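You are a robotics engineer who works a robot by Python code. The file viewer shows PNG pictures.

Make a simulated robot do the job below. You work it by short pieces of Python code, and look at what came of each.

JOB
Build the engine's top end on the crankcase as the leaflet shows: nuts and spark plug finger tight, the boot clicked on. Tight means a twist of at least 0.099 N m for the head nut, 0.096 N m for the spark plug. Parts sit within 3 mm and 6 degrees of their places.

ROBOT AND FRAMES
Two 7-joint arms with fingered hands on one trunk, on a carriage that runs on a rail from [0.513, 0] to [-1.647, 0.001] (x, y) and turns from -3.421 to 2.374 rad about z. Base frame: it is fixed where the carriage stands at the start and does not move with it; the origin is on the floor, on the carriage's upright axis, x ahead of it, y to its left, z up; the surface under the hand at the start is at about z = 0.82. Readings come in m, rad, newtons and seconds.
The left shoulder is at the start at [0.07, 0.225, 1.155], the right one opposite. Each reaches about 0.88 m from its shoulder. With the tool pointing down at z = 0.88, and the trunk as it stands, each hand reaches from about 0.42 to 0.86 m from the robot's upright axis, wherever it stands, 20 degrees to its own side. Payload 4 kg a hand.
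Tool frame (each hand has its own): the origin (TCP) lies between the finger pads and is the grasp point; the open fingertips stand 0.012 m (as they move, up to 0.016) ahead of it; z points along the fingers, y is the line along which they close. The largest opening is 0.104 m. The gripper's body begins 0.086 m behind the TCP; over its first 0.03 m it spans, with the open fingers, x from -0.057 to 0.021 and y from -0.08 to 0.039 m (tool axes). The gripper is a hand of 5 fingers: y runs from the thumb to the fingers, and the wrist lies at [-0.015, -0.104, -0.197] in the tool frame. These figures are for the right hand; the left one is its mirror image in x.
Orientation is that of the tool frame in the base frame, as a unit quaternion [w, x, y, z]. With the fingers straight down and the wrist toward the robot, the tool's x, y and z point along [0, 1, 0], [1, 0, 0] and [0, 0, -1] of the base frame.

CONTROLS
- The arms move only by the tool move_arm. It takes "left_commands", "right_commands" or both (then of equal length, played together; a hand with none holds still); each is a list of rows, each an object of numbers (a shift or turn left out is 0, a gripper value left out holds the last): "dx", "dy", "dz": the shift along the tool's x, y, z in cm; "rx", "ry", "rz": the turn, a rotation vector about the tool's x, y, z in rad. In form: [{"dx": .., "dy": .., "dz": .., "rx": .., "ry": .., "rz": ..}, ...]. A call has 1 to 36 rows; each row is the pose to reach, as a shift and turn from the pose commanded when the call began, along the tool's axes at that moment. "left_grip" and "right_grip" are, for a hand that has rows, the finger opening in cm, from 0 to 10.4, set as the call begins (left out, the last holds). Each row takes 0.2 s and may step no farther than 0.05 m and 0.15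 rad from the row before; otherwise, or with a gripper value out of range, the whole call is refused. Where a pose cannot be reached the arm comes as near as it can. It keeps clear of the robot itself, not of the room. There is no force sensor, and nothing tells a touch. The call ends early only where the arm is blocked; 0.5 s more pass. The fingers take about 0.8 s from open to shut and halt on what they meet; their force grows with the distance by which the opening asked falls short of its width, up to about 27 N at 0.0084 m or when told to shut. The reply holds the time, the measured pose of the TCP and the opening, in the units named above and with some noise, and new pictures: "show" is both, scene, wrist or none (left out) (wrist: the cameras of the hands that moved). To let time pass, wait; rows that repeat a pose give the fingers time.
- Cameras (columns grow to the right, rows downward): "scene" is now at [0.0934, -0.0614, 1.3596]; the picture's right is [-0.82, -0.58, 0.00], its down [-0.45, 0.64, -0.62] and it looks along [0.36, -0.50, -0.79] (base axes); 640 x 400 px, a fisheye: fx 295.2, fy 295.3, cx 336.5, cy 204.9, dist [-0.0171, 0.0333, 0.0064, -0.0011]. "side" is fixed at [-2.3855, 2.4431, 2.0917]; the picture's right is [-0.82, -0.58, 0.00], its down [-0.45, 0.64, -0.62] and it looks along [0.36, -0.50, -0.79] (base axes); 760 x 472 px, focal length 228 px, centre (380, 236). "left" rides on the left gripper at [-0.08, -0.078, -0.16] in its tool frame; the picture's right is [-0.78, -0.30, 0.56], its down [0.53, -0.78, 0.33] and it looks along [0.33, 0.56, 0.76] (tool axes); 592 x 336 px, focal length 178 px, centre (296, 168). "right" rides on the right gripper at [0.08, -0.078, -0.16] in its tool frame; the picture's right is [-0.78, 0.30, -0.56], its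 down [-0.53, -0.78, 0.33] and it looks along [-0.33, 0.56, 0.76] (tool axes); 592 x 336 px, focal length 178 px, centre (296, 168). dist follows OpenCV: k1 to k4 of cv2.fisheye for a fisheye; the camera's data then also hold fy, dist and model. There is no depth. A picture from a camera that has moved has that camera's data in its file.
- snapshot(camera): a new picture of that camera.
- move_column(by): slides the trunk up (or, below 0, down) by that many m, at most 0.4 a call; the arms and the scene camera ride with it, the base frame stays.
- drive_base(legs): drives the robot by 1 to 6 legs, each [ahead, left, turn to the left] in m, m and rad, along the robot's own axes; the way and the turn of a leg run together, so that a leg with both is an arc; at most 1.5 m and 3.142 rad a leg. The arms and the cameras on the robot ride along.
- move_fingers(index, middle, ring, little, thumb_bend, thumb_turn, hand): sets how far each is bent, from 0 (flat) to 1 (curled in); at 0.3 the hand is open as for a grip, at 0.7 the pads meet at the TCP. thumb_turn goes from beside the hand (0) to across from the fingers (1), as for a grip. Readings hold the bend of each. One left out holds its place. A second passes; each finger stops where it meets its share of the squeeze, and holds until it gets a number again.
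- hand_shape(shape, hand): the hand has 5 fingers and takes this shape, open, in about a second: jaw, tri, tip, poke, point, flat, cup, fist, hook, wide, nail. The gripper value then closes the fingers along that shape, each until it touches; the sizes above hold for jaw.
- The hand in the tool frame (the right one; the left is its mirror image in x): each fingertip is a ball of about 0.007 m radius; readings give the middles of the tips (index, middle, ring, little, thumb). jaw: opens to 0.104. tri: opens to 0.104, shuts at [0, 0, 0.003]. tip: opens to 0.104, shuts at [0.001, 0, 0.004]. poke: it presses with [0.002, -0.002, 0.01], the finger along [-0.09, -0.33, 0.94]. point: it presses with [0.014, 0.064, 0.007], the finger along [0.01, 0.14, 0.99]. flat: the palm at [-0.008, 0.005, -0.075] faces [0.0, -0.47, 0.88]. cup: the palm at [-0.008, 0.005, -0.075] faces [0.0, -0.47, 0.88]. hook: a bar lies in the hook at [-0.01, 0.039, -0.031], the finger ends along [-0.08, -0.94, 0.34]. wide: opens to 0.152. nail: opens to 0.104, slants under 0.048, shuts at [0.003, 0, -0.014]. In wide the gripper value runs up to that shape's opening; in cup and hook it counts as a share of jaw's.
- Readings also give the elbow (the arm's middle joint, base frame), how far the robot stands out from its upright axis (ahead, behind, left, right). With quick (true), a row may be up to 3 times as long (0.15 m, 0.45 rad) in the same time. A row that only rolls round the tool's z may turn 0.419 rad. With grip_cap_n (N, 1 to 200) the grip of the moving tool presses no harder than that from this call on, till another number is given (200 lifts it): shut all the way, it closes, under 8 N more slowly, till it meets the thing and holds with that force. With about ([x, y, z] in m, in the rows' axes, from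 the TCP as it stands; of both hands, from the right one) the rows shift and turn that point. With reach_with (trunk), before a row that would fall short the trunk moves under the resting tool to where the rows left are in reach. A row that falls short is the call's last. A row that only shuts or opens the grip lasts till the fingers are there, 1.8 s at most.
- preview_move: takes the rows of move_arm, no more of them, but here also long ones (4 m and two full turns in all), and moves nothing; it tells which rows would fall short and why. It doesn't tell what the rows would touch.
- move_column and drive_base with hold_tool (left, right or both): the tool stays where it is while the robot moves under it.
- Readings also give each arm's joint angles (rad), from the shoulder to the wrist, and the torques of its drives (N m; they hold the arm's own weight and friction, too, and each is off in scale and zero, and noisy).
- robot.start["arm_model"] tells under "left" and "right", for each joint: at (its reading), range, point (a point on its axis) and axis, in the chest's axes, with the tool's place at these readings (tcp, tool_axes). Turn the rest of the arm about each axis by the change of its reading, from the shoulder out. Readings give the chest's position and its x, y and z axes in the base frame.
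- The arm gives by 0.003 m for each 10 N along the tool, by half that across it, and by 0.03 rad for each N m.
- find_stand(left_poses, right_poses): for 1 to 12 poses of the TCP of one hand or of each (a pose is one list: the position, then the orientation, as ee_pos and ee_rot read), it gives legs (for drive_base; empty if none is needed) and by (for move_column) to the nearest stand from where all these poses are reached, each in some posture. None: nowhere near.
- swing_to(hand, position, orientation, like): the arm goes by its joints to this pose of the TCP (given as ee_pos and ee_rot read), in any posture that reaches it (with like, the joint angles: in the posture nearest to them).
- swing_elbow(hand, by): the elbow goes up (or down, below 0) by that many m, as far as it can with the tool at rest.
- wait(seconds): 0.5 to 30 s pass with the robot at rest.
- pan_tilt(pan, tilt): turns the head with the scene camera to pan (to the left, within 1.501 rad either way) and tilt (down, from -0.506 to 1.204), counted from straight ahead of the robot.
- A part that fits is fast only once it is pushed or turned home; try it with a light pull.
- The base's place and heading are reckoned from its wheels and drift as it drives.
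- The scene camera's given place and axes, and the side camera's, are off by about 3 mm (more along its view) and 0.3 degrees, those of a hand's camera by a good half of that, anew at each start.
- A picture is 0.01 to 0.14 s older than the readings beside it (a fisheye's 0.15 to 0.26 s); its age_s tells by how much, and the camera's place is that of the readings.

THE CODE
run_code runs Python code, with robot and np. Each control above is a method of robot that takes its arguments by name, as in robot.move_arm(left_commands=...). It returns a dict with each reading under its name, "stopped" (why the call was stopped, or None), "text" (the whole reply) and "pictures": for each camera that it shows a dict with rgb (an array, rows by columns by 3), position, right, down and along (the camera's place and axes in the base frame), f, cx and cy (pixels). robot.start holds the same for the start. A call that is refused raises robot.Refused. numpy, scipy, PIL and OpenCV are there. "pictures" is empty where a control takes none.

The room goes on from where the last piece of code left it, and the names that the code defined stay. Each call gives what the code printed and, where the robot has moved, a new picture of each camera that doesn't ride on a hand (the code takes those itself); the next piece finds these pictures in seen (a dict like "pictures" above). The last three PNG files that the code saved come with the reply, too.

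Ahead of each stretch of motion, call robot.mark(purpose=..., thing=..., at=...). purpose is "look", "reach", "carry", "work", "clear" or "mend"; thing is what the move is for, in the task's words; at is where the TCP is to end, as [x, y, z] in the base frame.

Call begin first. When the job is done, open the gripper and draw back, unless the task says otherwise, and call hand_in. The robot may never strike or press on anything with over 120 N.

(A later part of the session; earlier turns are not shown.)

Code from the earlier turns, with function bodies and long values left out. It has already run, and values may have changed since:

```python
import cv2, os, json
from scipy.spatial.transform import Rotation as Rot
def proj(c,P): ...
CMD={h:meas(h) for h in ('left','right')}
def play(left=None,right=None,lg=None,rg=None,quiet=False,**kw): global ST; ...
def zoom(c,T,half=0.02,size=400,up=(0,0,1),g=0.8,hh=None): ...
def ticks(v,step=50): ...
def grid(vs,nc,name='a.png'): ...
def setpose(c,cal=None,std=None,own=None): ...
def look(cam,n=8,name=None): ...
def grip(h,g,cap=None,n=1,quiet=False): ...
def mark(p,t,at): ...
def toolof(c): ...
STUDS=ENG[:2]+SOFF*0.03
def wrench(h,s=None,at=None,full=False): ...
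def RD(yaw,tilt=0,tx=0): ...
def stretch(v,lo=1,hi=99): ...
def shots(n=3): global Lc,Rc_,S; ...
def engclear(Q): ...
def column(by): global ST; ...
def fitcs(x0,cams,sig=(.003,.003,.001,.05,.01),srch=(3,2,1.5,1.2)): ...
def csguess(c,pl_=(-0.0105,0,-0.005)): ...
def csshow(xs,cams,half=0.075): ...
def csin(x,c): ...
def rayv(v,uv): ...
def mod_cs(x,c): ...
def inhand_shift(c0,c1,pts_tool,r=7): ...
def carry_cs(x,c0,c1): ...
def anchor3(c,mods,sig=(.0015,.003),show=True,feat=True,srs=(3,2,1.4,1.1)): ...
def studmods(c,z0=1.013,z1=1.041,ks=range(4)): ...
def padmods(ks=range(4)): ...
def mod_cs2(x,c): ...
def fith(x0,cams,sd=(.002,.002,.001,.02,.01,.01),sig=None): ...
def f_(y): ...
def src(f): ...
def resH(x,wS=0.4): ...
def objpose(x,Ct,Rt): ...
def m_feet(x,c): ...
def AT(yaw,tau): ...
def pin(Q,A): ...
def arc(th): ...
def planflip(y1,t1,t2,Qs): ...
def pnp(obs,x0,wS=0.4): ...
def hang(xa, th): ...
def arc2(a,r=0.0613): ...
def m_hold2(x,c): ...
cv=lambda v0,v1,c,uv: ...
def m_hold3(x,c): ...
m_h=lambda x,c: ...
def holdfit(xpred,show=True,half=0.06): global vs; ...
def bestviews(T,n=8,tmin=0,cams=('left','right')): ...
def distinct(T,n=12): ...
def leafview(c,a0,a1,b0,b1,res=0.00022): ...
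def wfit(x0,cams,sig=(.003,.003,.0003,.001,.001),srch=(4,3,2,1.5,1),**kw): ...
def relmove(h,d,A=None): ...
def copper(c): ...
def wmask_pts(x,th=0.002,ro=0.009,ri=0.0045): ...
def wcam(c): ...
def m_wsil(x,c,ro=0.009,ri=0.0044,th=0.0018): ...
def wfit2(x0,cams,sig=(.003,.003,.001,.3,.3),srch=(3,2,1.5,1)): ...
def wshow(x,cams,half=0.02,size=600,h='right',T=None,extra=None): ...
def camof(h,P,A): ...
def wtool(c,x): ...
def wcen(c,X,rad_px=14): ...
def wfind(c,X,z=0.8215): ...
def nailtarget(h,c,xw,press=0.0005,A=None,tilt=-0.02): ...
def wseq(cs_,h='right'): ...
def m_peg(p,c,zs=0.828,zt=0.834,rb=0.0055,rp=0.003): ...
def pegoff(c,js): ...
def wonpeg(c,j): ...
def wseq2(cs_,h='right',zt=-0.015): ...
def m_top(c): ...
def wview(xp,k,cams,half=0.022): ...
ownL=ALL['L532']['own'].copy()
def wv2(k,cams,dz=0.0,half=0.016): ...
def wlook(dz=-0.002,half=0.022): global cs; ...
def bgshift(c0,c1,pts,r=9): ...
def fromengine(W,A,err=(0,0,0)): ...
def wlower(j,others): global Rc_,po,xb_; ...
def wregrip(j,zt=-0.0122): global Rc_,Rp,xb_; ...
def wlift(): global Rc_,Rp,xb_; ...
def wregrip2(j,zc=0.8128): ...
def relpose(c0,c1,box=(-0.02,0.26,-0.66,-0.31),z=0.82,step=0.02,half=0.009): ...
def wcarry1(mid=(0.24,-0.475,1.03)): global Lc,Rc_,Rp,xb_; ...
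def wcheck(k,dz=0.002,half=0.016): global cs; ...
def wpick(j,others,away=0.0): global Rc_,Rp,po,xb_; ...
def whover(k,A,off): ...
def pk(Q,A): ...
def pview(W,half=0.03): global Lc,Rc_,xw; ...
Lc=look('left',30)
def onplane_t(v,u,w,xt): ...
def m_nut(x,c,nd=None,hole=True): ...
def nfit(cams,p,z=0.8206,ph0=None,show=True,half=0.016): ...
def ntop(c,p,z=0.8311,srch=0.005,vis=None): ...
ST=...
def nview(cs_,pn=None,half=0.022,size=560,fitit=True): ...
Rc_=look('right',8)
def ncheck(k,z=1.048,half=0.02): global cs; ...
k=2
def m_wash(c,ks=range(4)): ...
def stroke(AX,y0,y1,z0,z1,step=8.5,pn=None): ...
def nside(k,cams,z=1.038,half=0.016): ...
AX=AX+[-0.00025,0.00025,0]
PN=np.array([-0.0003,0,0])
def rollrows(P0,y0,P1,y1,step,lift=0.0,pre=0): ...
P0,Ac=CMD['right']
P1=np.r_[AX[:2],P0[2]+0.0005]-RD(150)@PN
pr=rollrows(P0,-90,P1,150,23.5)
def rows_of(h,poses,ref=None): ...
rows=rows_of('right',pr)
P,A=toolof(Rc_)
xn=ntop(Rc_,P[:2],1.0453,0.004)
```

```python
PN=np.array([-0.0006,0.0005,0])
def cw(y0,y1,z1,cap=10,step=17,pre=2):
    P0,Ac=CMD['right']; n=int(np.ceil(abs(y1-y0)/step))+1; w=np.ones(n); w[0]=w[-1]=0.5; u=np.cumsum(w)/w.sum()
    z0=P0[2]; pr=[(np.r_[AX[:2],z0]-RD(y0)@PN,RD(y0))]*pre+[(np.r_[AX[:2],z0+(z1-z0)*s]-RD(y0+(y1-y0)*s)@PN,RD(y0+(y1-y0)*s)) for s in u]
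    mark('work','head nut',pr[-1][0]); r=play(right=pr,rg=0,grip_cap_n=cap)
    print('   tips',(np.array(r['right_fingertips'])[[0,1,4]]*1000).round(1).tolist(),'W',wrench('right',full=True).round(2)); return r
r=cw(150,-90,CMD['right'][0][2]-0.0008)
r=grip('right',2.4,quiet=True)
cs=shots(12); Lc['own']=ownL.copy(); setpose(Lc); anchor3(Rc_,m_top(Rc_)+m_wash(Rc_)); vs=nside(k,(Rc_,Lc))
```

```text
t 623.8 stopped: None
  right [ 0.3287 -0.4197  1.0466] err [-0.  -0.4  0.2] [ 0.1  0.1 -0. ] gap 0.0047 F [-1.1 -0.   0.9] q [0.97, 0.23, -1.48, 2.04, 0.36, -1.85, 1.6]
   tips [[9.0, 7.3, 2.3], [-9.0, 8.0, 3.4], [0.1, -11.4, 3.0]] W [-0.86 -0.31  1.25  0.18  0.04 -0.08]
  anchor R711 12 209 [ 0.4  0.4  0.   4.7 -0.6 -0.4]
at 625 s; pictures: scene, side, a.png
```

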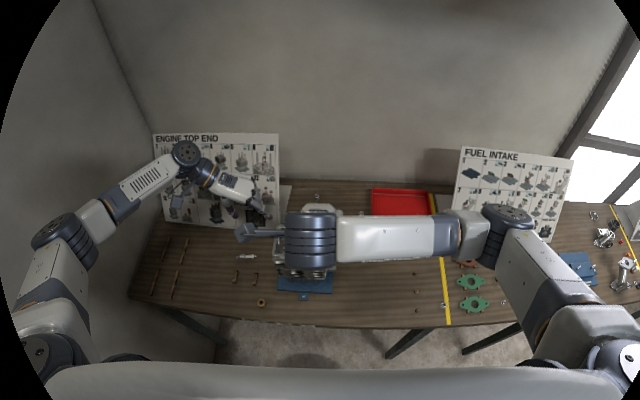

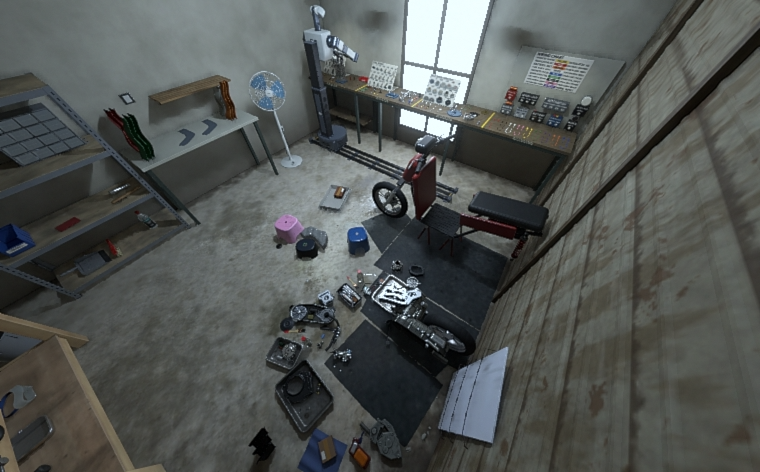

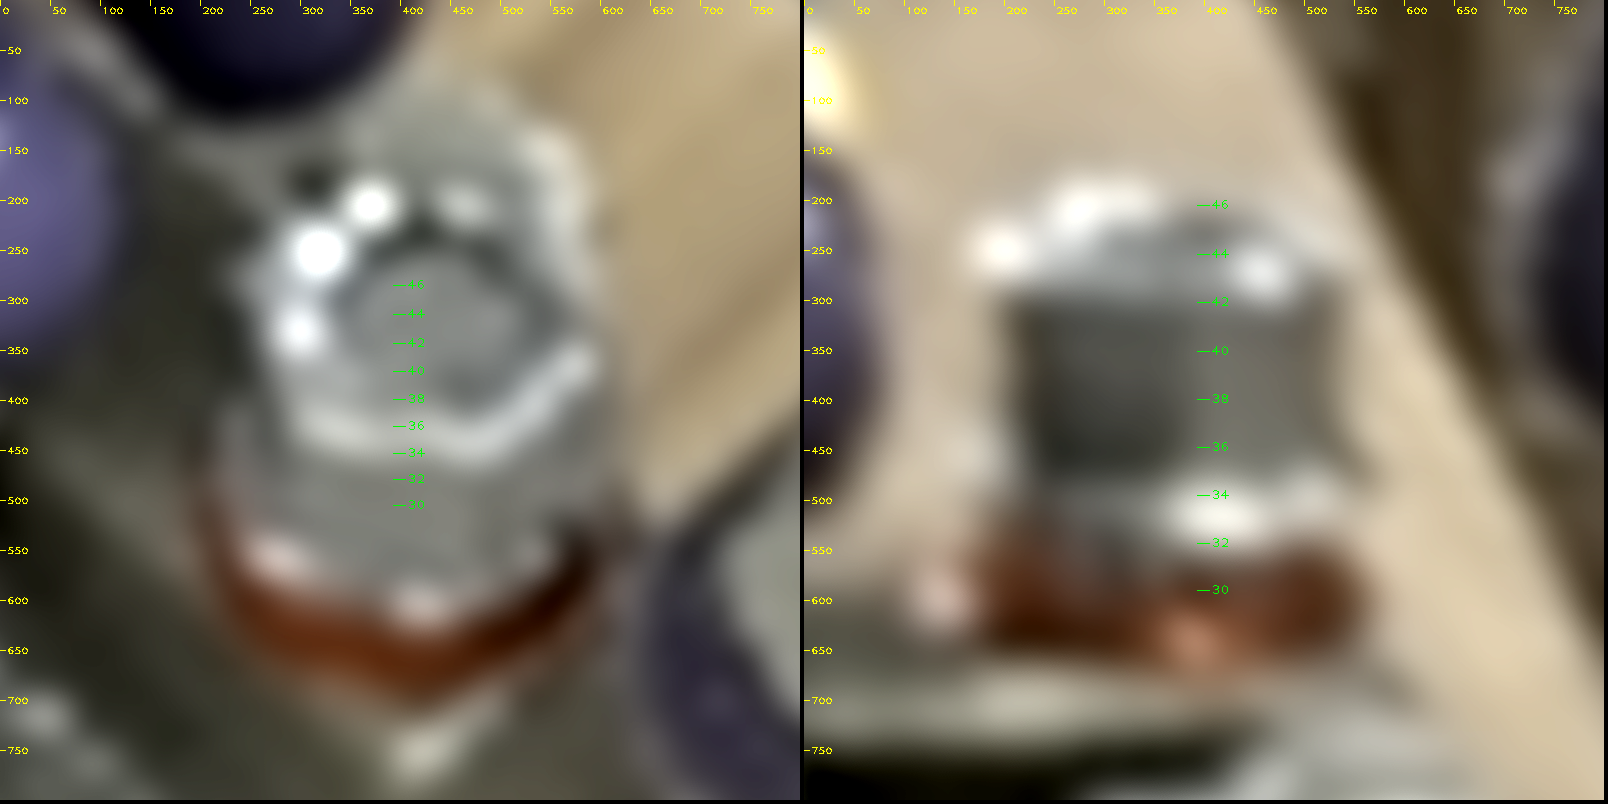

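```python
ZSW=1.048
def back(y0,y1,z1,g=2.1,step=23.5):
    P0,Ac=CMD['right']; n=int(np.ceil(abs(y1-y0)/step))+1; w=np.ones(n); w[0]=w[-1]=0.5; u=np.cumsum(w)/w.sum()
    zs=max(ZSW,P0[2]); at=lambda y,z:(np.r_[AX[:2],z]-RD(y)@PN,RD(y))
    pr=[at(y0,(P0[2]+zs)/2),at(y0+(y1-y0)*u[0]*0.5,zs)]+[at(y0+(y1-y0)*s,zs) for s in u[:-1]]+[at(y1,(zs+z1)/2 if zs-z1>0.003 else z1)]
    if zs-z1>0.003: pr.append(at(y1,z1))
    return play(right=pr,rg=g,quiet=True)
LS=[]
def lshot():
    global Lc
    Lc=look('left',10); Lc['own']=ownL.copy(); setpose(Lc); LS.append(Lc); return Lc
z=CMD['right'][0][2]
for i in range(3):
    r=back(-90,150,z); print('back',r['t'],r['stopped'],wrench('right').round(1))
    if r['stopped']: break
    z-=0.00083; r=cw(150,-90,z); lshot()
    if r['stopped']: break
vs=[]
for c in LS[-3:]:
    v=stretch(zoom(c,np.r_[STUDS[k],1.038],0.016,500),0.5,99.7); ticks(v,50); vs.append(v)
grid(vs,3,'a.png'); print(z)
```

```text
back 628.7 None [-0.6 -0.4 -0.3]
t 633.7 stopped: None
  right [ 0.3291 -0.4206  1.047 ] err [ 0.4 -1.2  1.4] [ 0.  -0.3 -0.5] gap 0.0035 F [-3.3 -2.6  0.9] q [0.98, 0.23, -1.48, 2.04, 0.36, -1.85, 1.61]
   tips [[9.2, 6.4, 4.0], [-9.4, 9.4, 3.9], [-0.8, -10.8, 3.5]] W [-1.97 -1.93  0.62 -0.2   0.29 -0.23]
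Traceback (most recent call last):
  File "code419", line 14, in <module>
    r=back(-90,150,z); print('back',r['t'],r['stopped'],wrench('right').round(1))
  File "code419", line 7, in back
    return play(right=pr,rg=g,quiet=True)
  File "code9", line 50, in play
    r=robot.move_arm(**args); ST=r
Refused: row 14 steps farther than a row can; nothing moved
at 634 s; pictures: scene, side
```

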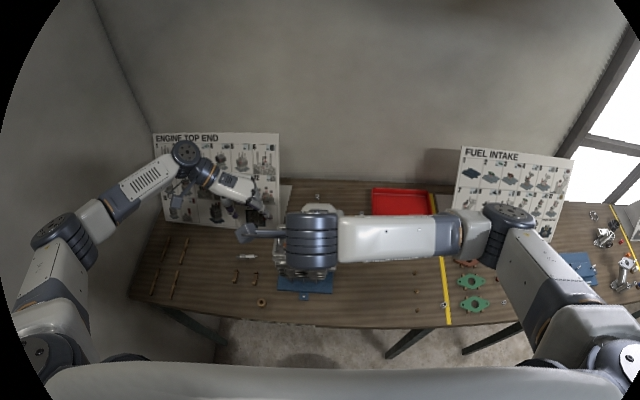

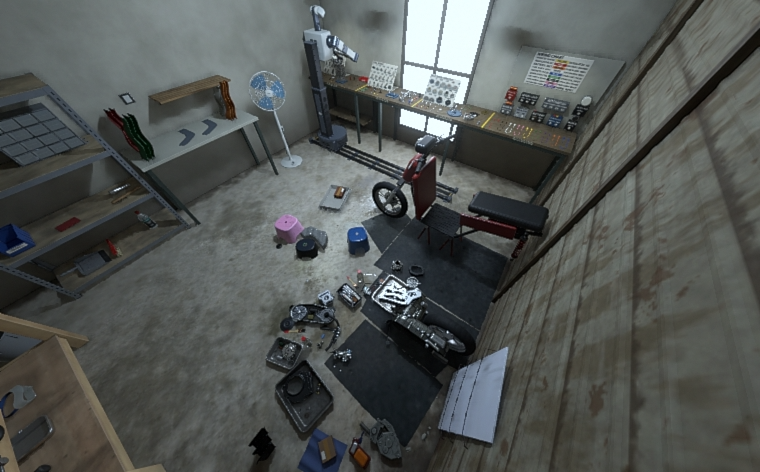

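```python
cs=shots(12); Lc['own']=ownL.copy(); setpose(Lc); anchor3(Rc_,m_top(Rc_)+m_wash(Rc_)); vs=nside(k,(Rc_,Lc),1.038,0.02); print(ST['right_joint torques'])
```

```text
anchor R716 6 217 [ 1.1  1.  -1.7  0.9  2.8  1.6]
[13.55, 0.08, 6.97, 3.76, -1.28, -0.81, 0.11]
at 634 s; pictures: a.png
```

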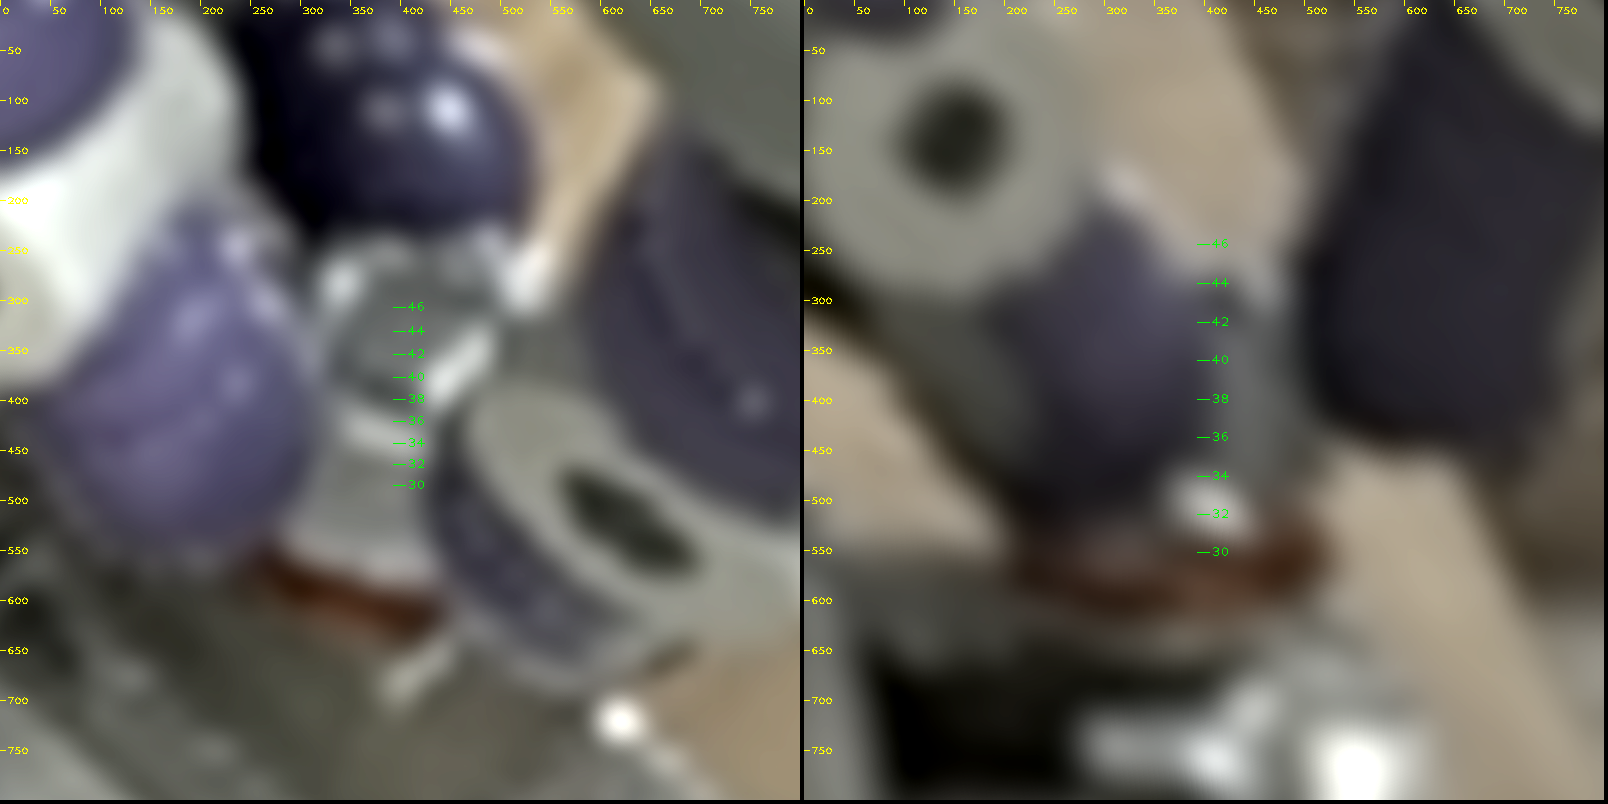

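```python
def back(y0,y1,z1,g=2.1,step=23.6):
    P0,Ac=CMD['right']; s_=np.sign(y1-y0); n=int(np.ceil((abs(y1-y0)-14)/step))
    zs=max(ZSW,P0[2]); at=lambda y,z:(np.r_[AX[:2],z]-RD(y)@PN,RD(y))
    pr=[at(y0,(P0[2]+zs)/2)]+[at(y,zs) for y in np.linspace(y0+s_*7,y1-s_*7,n+1)]+[at(y1,(zs+z1)/2 if zs-z1>0.003 else z1)]
    if zs-z1>0.003: pr.append(at(y1,z1))
    return play(right=pr,rg=g,quiet=True)
def lrow(n=3,z=1.037,half=0.016):
    vs=[]
    for c in LS[-n:]:
        v=stretch(zoom(c,np.r_[STUDS[k],z],half,560),0.5,99.7); vs.append(v)
        for zz in np.arange(1.028,1.0461,0.002):
            uv=proj(v,np.r_[STUDS[k],zz]); cv2.line(v['rgb'],(0,int(uv[1])),(12,int(uv[1])),(0,255,0),1); cv2.putText(v['rgb'],'%d'%round((zz-1)*1000),(14,int(uv[1])+4),cv2.FONT_HERSHEY_PLAIN,0.9,(0,255,0),1)
    grid(vs,n,'a.png')
AX=AX+[0.0002,0.0002,0]; z=CMD['right'][0][2]-0.0003
for i in range(2):
    r=back(-90,150,z); print('back',r['t'],r['stopped'],wrench('right').round(1))
    if r['stopped']: break
    z-=0.00083; r=cw(150,-90,z); lshot()
    if r['stopped']: break
lrow(3); print(z)
```

```text
back 637.2 None [-0.6 -0.3 -0.1]
t 641.8 stopped: None
  right [ 0.3282 -0.4182  1.0434] err [-0.7  1.  -1. ] [-0.   0.1 -0. ] gap 0.0047 F [-1.  -1.1  0.9] q [0.95, 0.23, -1.47, 2.04, 0.34, -1.85, 1.58]
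   tips [[9.1, 7.3, 3.8], [-10.6, 8.8, 4.0], [0.4, -9.3, 3.0]] W [ 0.04 -1.26  0.76 -0.01  0.23 -0.07]
back 645.1 None [-0.4 -0.2 -0.7]
t 649.7 stopped: None
  right [ 0.33   -0.4197  1.0435] err [ 1.1 -0.5 -0.1] [-0.1 -0.   0.1] gap 0.0037 F [-4.5 -0.5 -0.1] q [0.95, 0.22, -1.47, 2.04, 0.33, -1.85, 1.58]
   tips [[9.4, 5.7, 2.4], [-9.1, 6.5, 4.1], [-1.2, -10.3, 1.5]] W [-4.    0.   -0.26 -0.15  0.11 -0.12]
1.0436100000000001
at 650 s; pictures: scene, side, a.png
```

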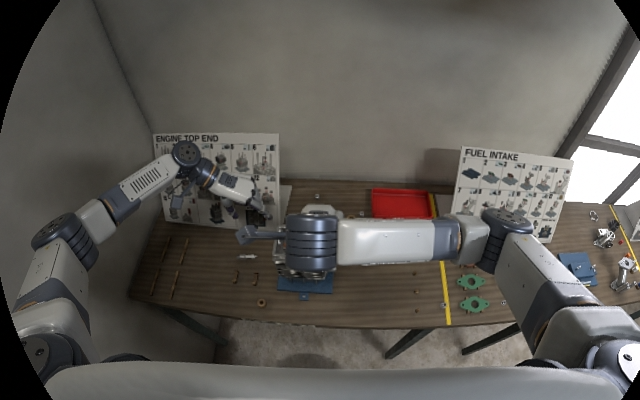

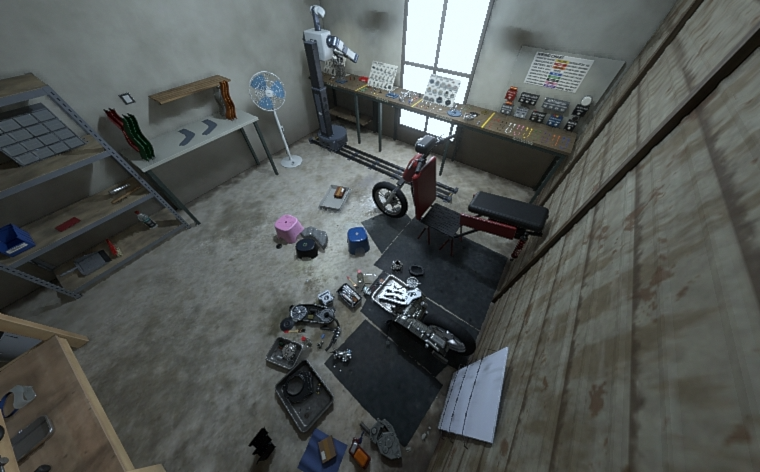

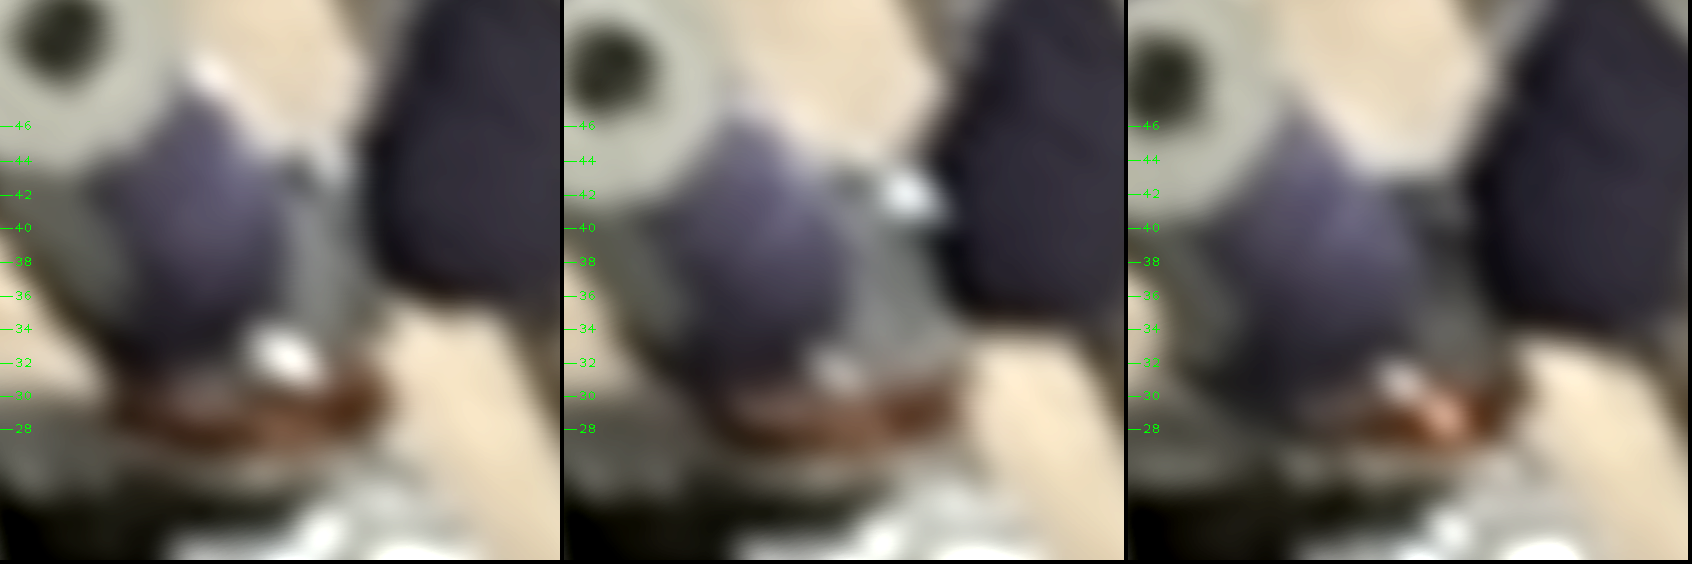

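```python
AX=AX+[0.0003,0,0]; PN=np.array([-0.0009,0.0005,0]); z=1.0428
r=back(-90,150,z); print('back',r['t'],r['stopped'],wrench('right').round(1))
z=1.0421; r=cw(150,-90,z,cap=16); lshot(); Rg=look('right',8)
r=play(right=[(CMD['right'][0]+[0,0,0.003],CMD['right'][1]),(CMD['right'][0]+[0,0,0.006],CMD['right'][1])],rg=2.1)
cs=shots(12); Lc['own']=ownL.copy(); setpose(Lc); anchor3(Rc_,m_top(Rc_)+m_wash(Rc_)); vs=nside(k,(Rc_,Lc))
```

```text
back 653.0 None [-0.3 -0.3 -1.2]
t 657.9 stopped: None
  right [ 0.3291 -0.4186  1.0428] err [-0.5  0.5  0.7] [-0.5 -0.2  0.2] gap 0.0029 F [-3.2 -3.2 -1.7] q [0.99, 0.23, -1.51, 2.04, 0.36, -1.83, 1.63]
   tips [[8.7, 3.3, 3.7], [-8.6, 9.5, 4.0], [0.1, -7.3, 1.5]] W [-2.22 -2.66 -1.92 -0.16  0.21 -0.18]
t 659.0 stopped: None
  right [ 0.3273 -0.4185  1.048 ] err [-2.3  0.7 -0.1] [-0.3  0.1  0.1] gap 0.023 F [-0.  -0.6 -0.5] q [1.0, 0.23, -1.5, 2.04, 0.38, -1.85, 1.62]
  anchor R724 5 212 [ 0.8  2.  -1.9 -0.8  1.5  0.6]
at 659 s; pictures: scene, side, a.png
```

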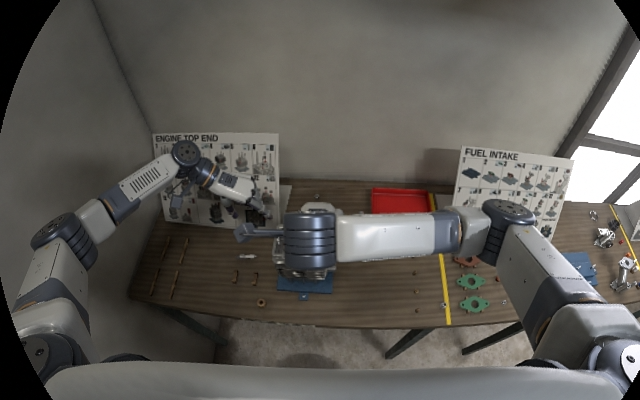

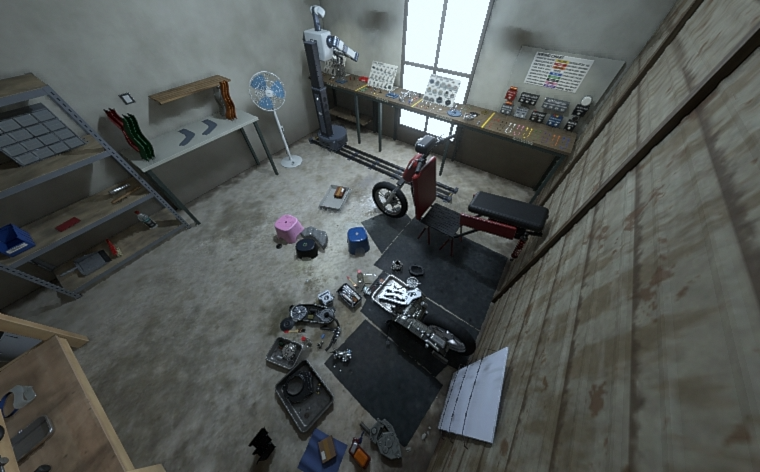

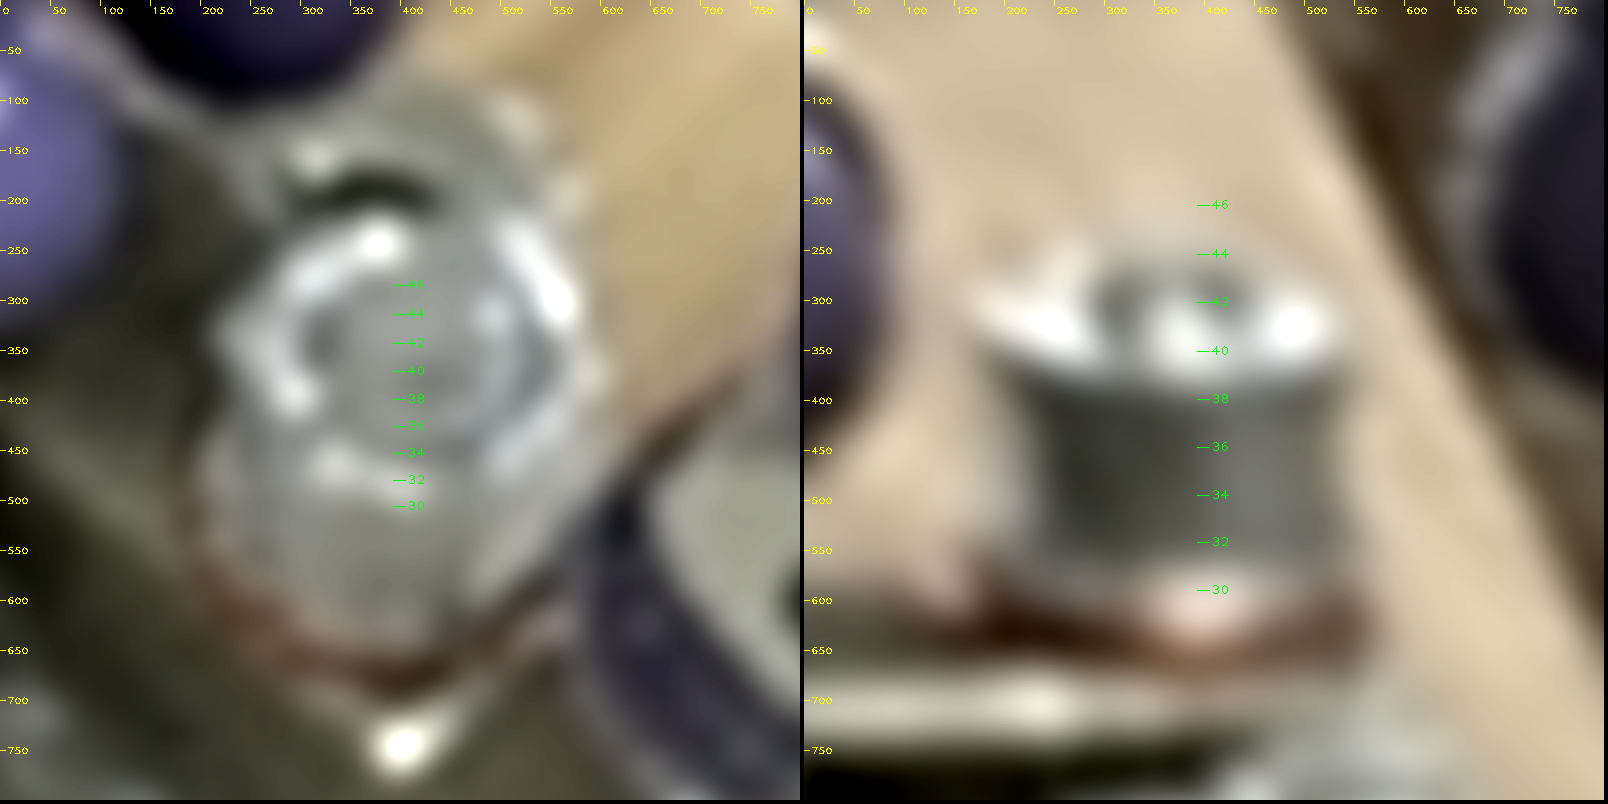

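```python
Ra,La=Rc_,Lc
z=1.0421; r=back(-90,150,z); print('back',r['t'],r['stopped'],wrench('right').round(1))
z=1.0417; r=cw(150,-90,z,cap=27,step=12); lshot(); Rg=look('right',8); print(r['right_joint torques'])
r=play(right=[(CMD['right'][0]+[0,0,0.003],CMD['right'][1]),(CMD['right'][0]+[0,0,0.0064],CMD['right'][1])],rg=2.1)
cs=shots(12); Lc['own']=ownL.copy(); setpose(Lc); anchor3(Rc_,m_top(Rc_)+m_wash(Rc_))
def ncomp(cams,z=1.038,half=0.015):
    vs=[stretch(zoom(c,np.r_[STUDS[k],z],half,480),0.5,99.7) for c in cams]
    for v in vs: ticks(v,40)
    grid(vs,3,'a.png')
ncomp([Ra,Rg,Rc_,La,LS[-1],Lc])
```

```text
back 662.5 None [-0.4 -0.2 -1.4]
t 668.2 stopped: None
  right [ 0.3216 -0.4203  1.0457] err [-8.  -1.1  4. ] [-0.3  0.1 -0.2] gap 0.0002 F [ 13.1  -2.8 -10.3] q [0.99, 0.24, -1.5, 2.04, 0.37, -1.84, 1.62]
   tips [[5.5, -9.1, -3.5], [-10.1, -8.5, -5.1], [-2.1, 7.8, -3.5]] W [ 14.    -2.38 -10.49  -0.13   0.19  -0.15]
[10.22, -5.67, 5.09, 3.79, -0.42, 2.74, 0.58]
t 669.9 stopped: None
  right [ 0.3283 -0.4211  1.0479] err [-1.3 -1.9 -0.2] [-0.2  0.2  0.1] gap 0.0092 F [ 0.  -0.2 -0.2] q [0.99, 0.23, -1.49, 2.04, 0.37, -1.84, 1.61]
  anchor R730 11 211 [-0.5 -0.2 -1.1  2.7 -1.3  2.5]
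at 676 s; pictures: scene, side, a.png
```

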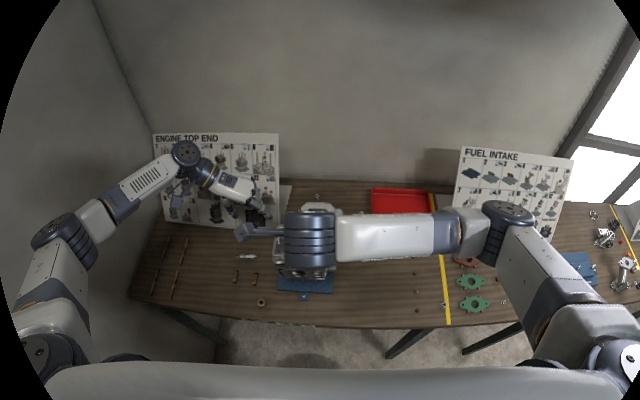

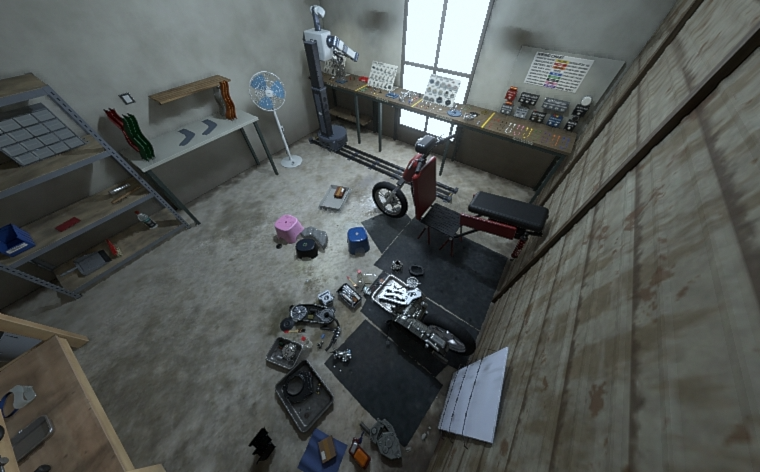

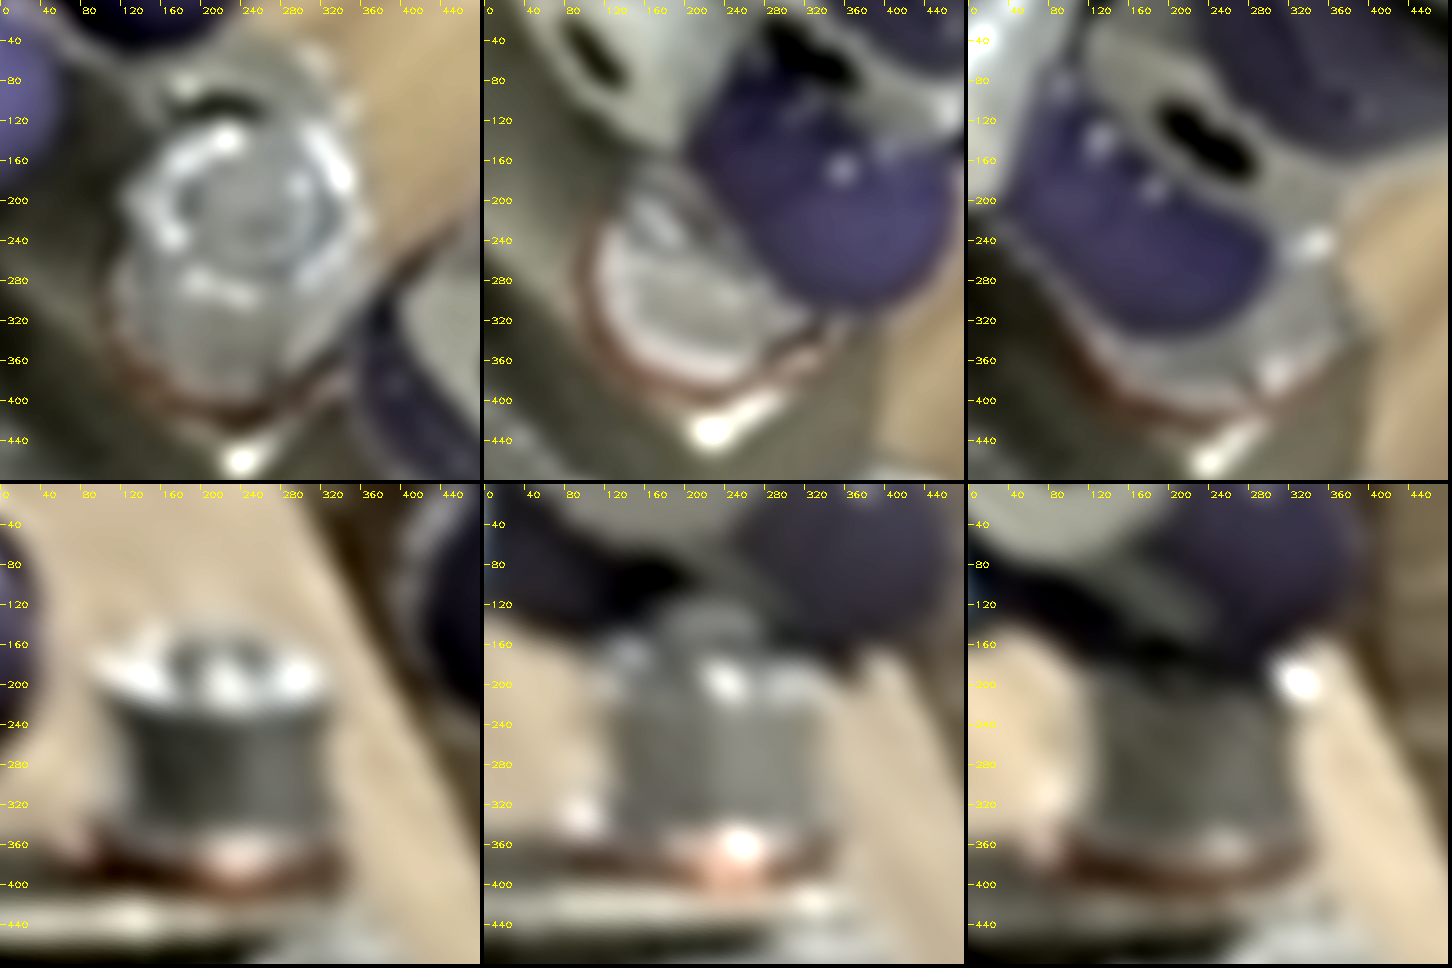

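```python
print(ST['right_fingertips'],ST['right_bend'])
mark('mend','head nut',CMD['right'][0]+[0,0,0.006])
r=play(right=[(CMD['right'][0]+[0,0,0.003],CMD['right'][1]),(CMD['right'][0]+[0,0,0.006],CMD['right'][1])],rg=3.0); print(ST['right_fingertips'],ST['right_bend'])
cs=shots(12); Lc['own']=ownL.copy(); setpose(Lc); anchor3(Rc_,m_top(Rc_)+m_wash(Rc_))
vs=[stretch(zoom(c,np.r_[STUDS[k],1.05],0.045,700),0.5,99.7) for c in (Rc_,Lc)]; grid(vs,2,'b.png')
ncomp([Ra,Rg,Rc_,La,LS[-1],Lc])
```

```text
[[0.0066, -0.0027, -0.0042], [-0.0091, -0.0042, -0.006], [-0.0248, -0.0075, -0.0552], [-0.036, -0.0084, -0.0615], [0.0004, 0.0083, -0.0053]] [0.75, 0.75, 0.95, 0.96, 0.77, 1.0]
t 677.2 stopped: None
  right [ 0.3288 -0.4201  1.0552] err [-0.8 -0.9  1.1] [-0.2  0.2  0.1] gap 0.0135 F [-0.3 -0.2 -0.5] q [1.0, 0.22, -1.48, 2.05, 0.38, -1.86, 1.61]
[[0.0066, -0.0027, -0.0042], [-0.01, -0.0012, -0.0085], [-0.0248, -0.0075, -0.0552], [-0.036, -0.0084, -0.0615], [-0.0001, 0.0087, -0.0064]] [0.75, 0.75, 0.95, 0.96, 0.78, 1.0]
  anchor R734 5 216 [ 0.5  1.  -2.1  0.1  1.9  0.2]
at 683 s; pictures: scene, side, b.png, a.png
```

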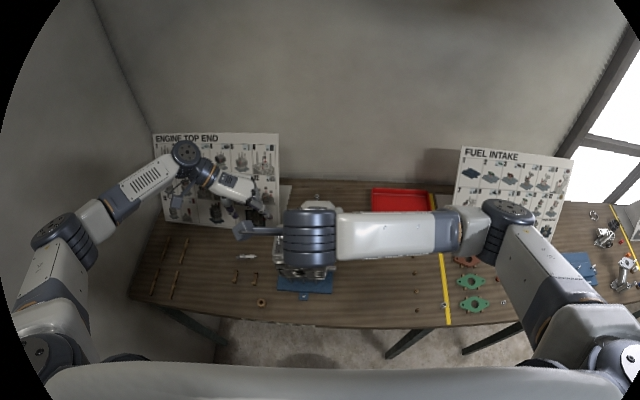

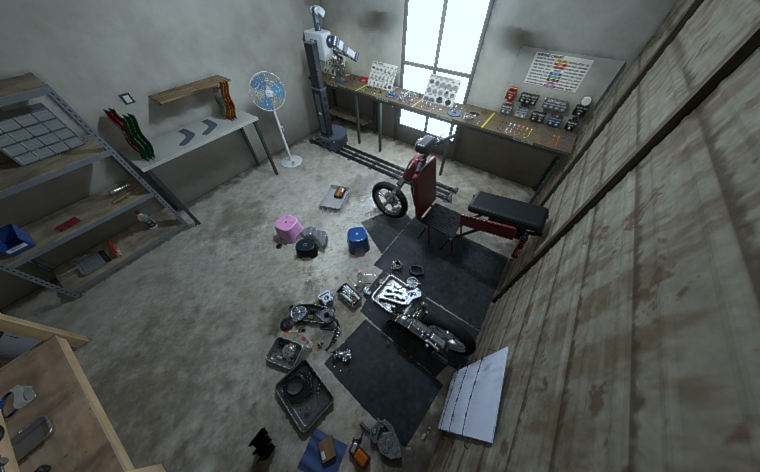

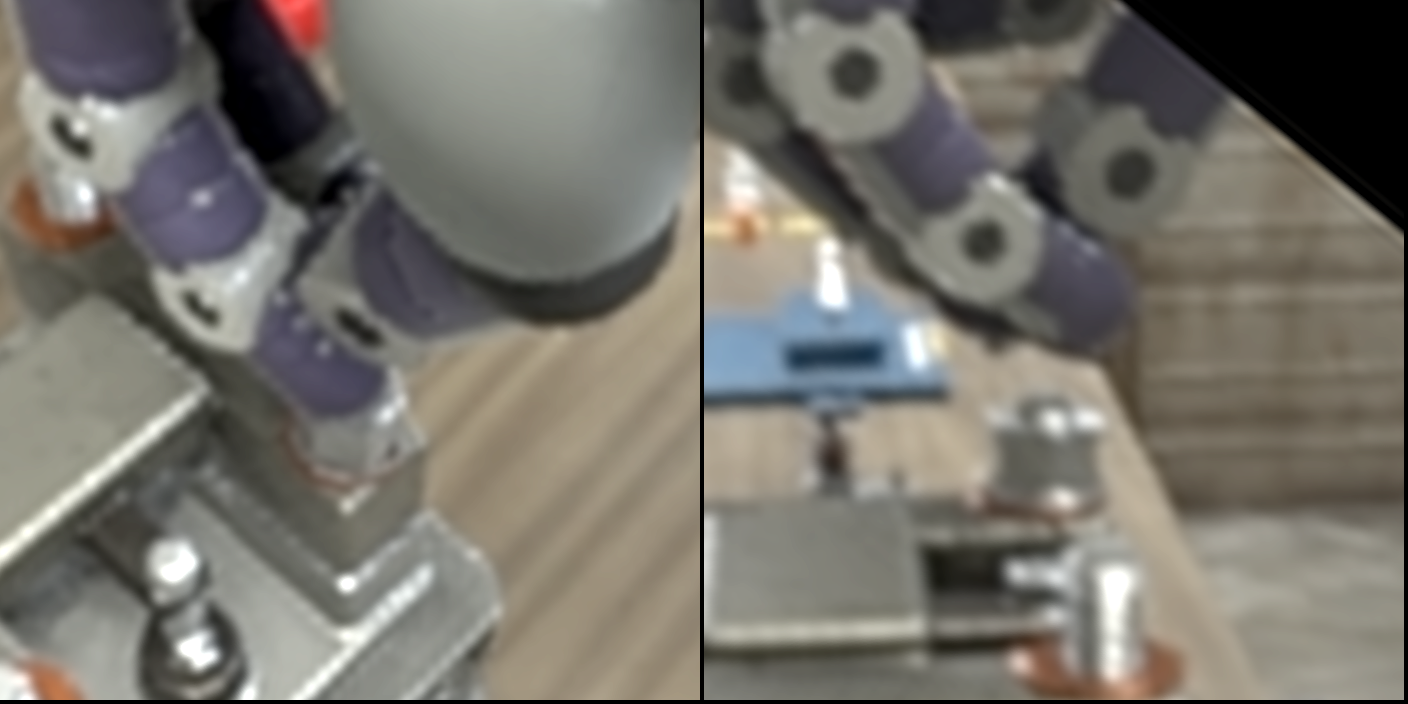

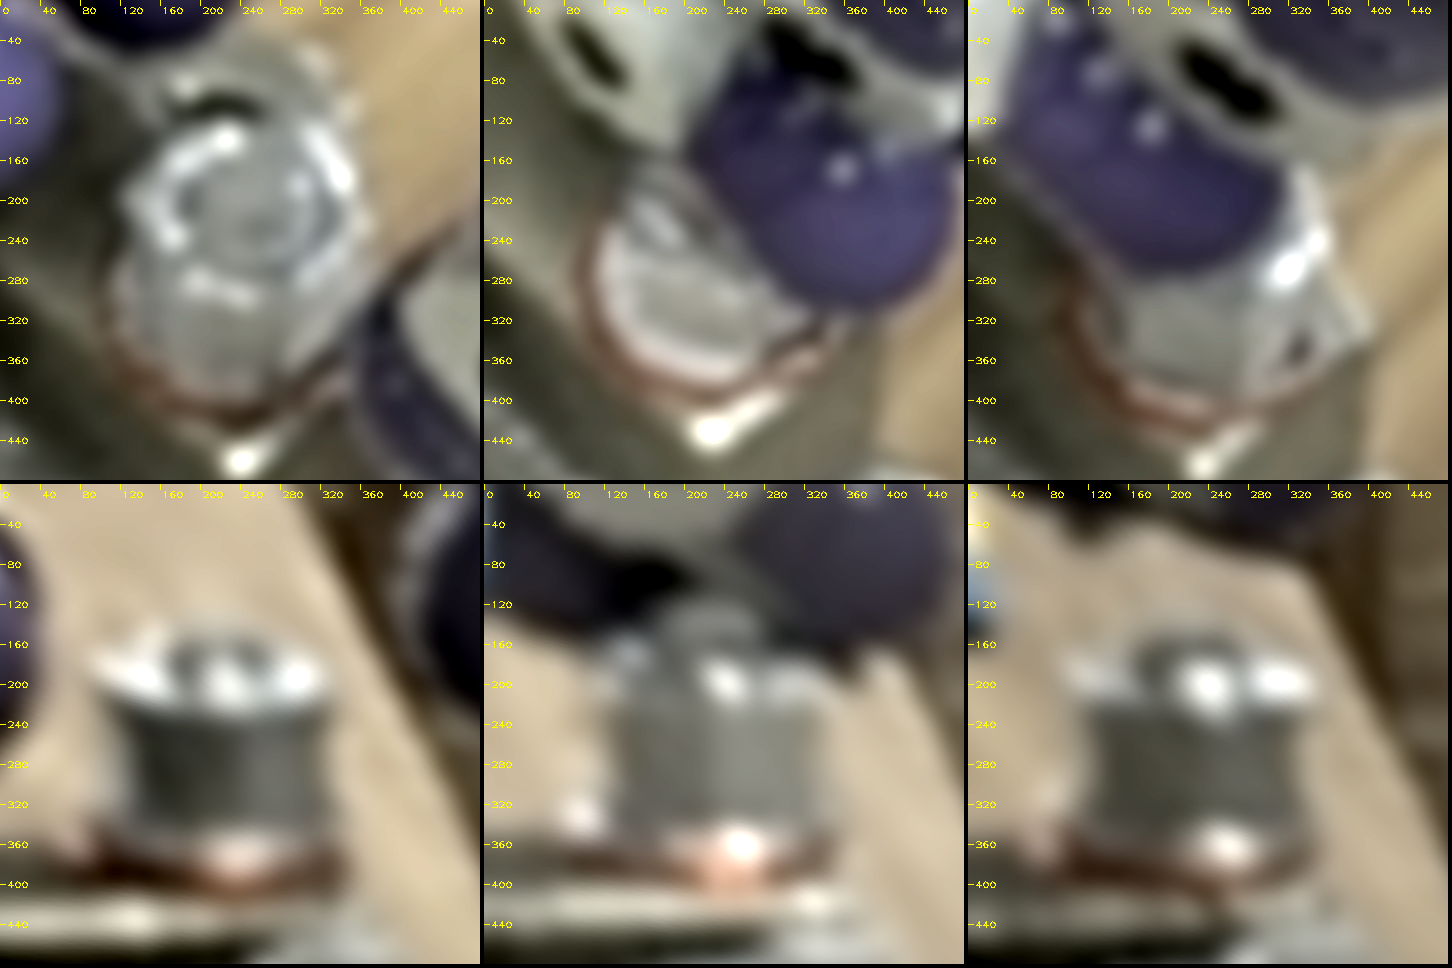

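```python
P0,Ac=CMD['right']; mark('mend','head nut',P0+[0,0,0.02])
r=play(right=[(P0+[0,0,0.01],Ac),(P0+[0,0,0.02],Ac)],rg=8.0,grip_cap_n=200); print(ST['right_fingertips'],ST['right_bend'])
```

```text
t 683.6 stopped: None
  right [ 0.329  -0.4173  1.075 ] err [-0.5  1.9  0.9] [-0.2 -0.   0.2] gap 0.0159 F [-0.6  0.6  0.9] q [1.02, 0.21, -1.44, 2.07, 0.41, -1.91, 1.6]
[[0.0061, -0.0028, -0.0047], [-0.0105, 0.0006, -0.0076], [-0.0248, -0.0075, -0.0552], [-0.036, -0.0084, -0.0615], [-0.0006, 0.0081, -0.0062]] [0.75, 0.75, 0.95, 0.96, 0.79, 1.0]
at 684 s; pictures: scene, side
```

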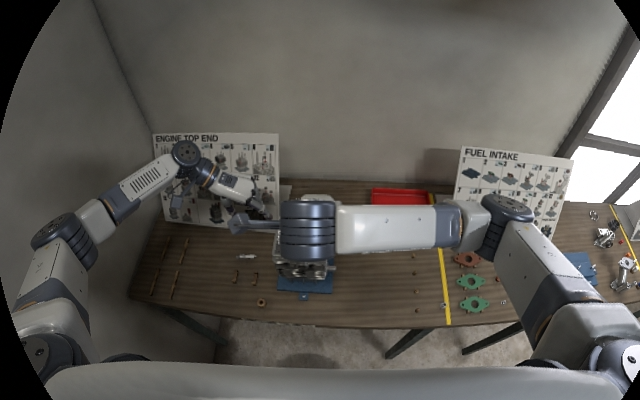

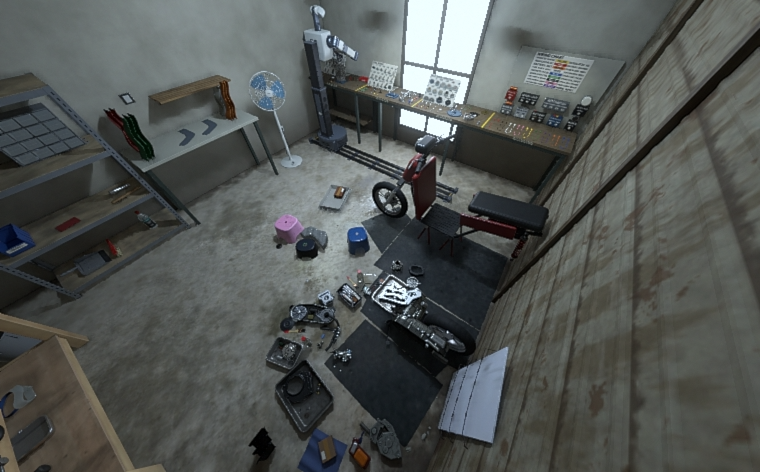

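```python
ST=robot.move_fingers(hand='right',index=0.5,middle=0.5,thumb_bend=0.5); print(ST['t'],ST['stopped'],ST['right_fingertips'],ST['right_bend'],ST['right_shape'])
```

```text
687.0 None [[0.0049, -0.0032, -0.0057], [-0.0108, -0.0004, -0.0075], [-0.0248, -0.0075, -0.0552], [-0.036, -0.0084, -0.0615], [-0.0011, 0.0068, -0.0057]] [0.75, 0.75, 0.95, 0.96, 0.79, 1.0] fingers
at 687 s; pictures: scene, side
```

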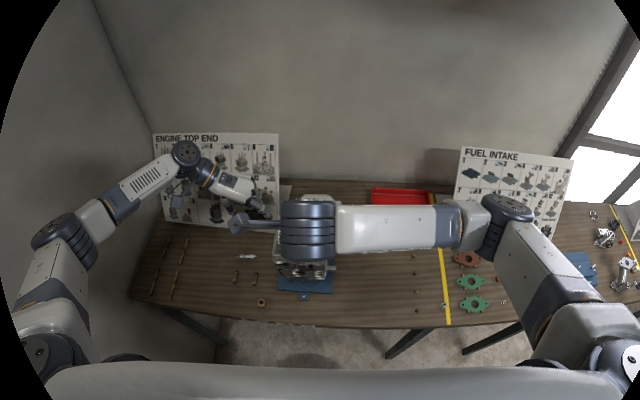

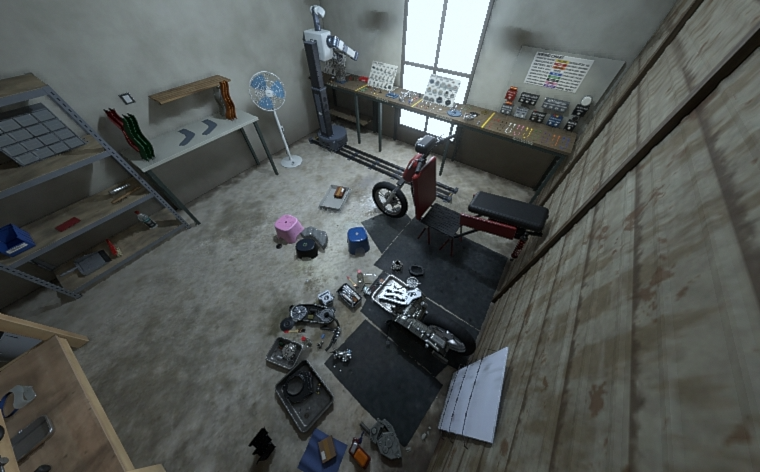

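```python
ST=robot.move_fingers(hand='right',index=0.55,middle=0.55,thumb_bend=0.95); print(ST['t'],ST['stopped'],ST['right_fingertips'],ST['right_bend'],ST['right_shape'])
```

```text
688.4 None [[0.0062, 0.002, -0.0035], [-0.0096, 0.0059, -0.0082], [-0.0248, -0.0075, -0.0552], [-0.036, -0.0084, -0.0615], [-0.0006, 0.0147, -0.0062]] [0.74, 0.74, 0.95, 0.96, 0.83, 1.0] fingers
at 688 s; pictures: scene, side
```

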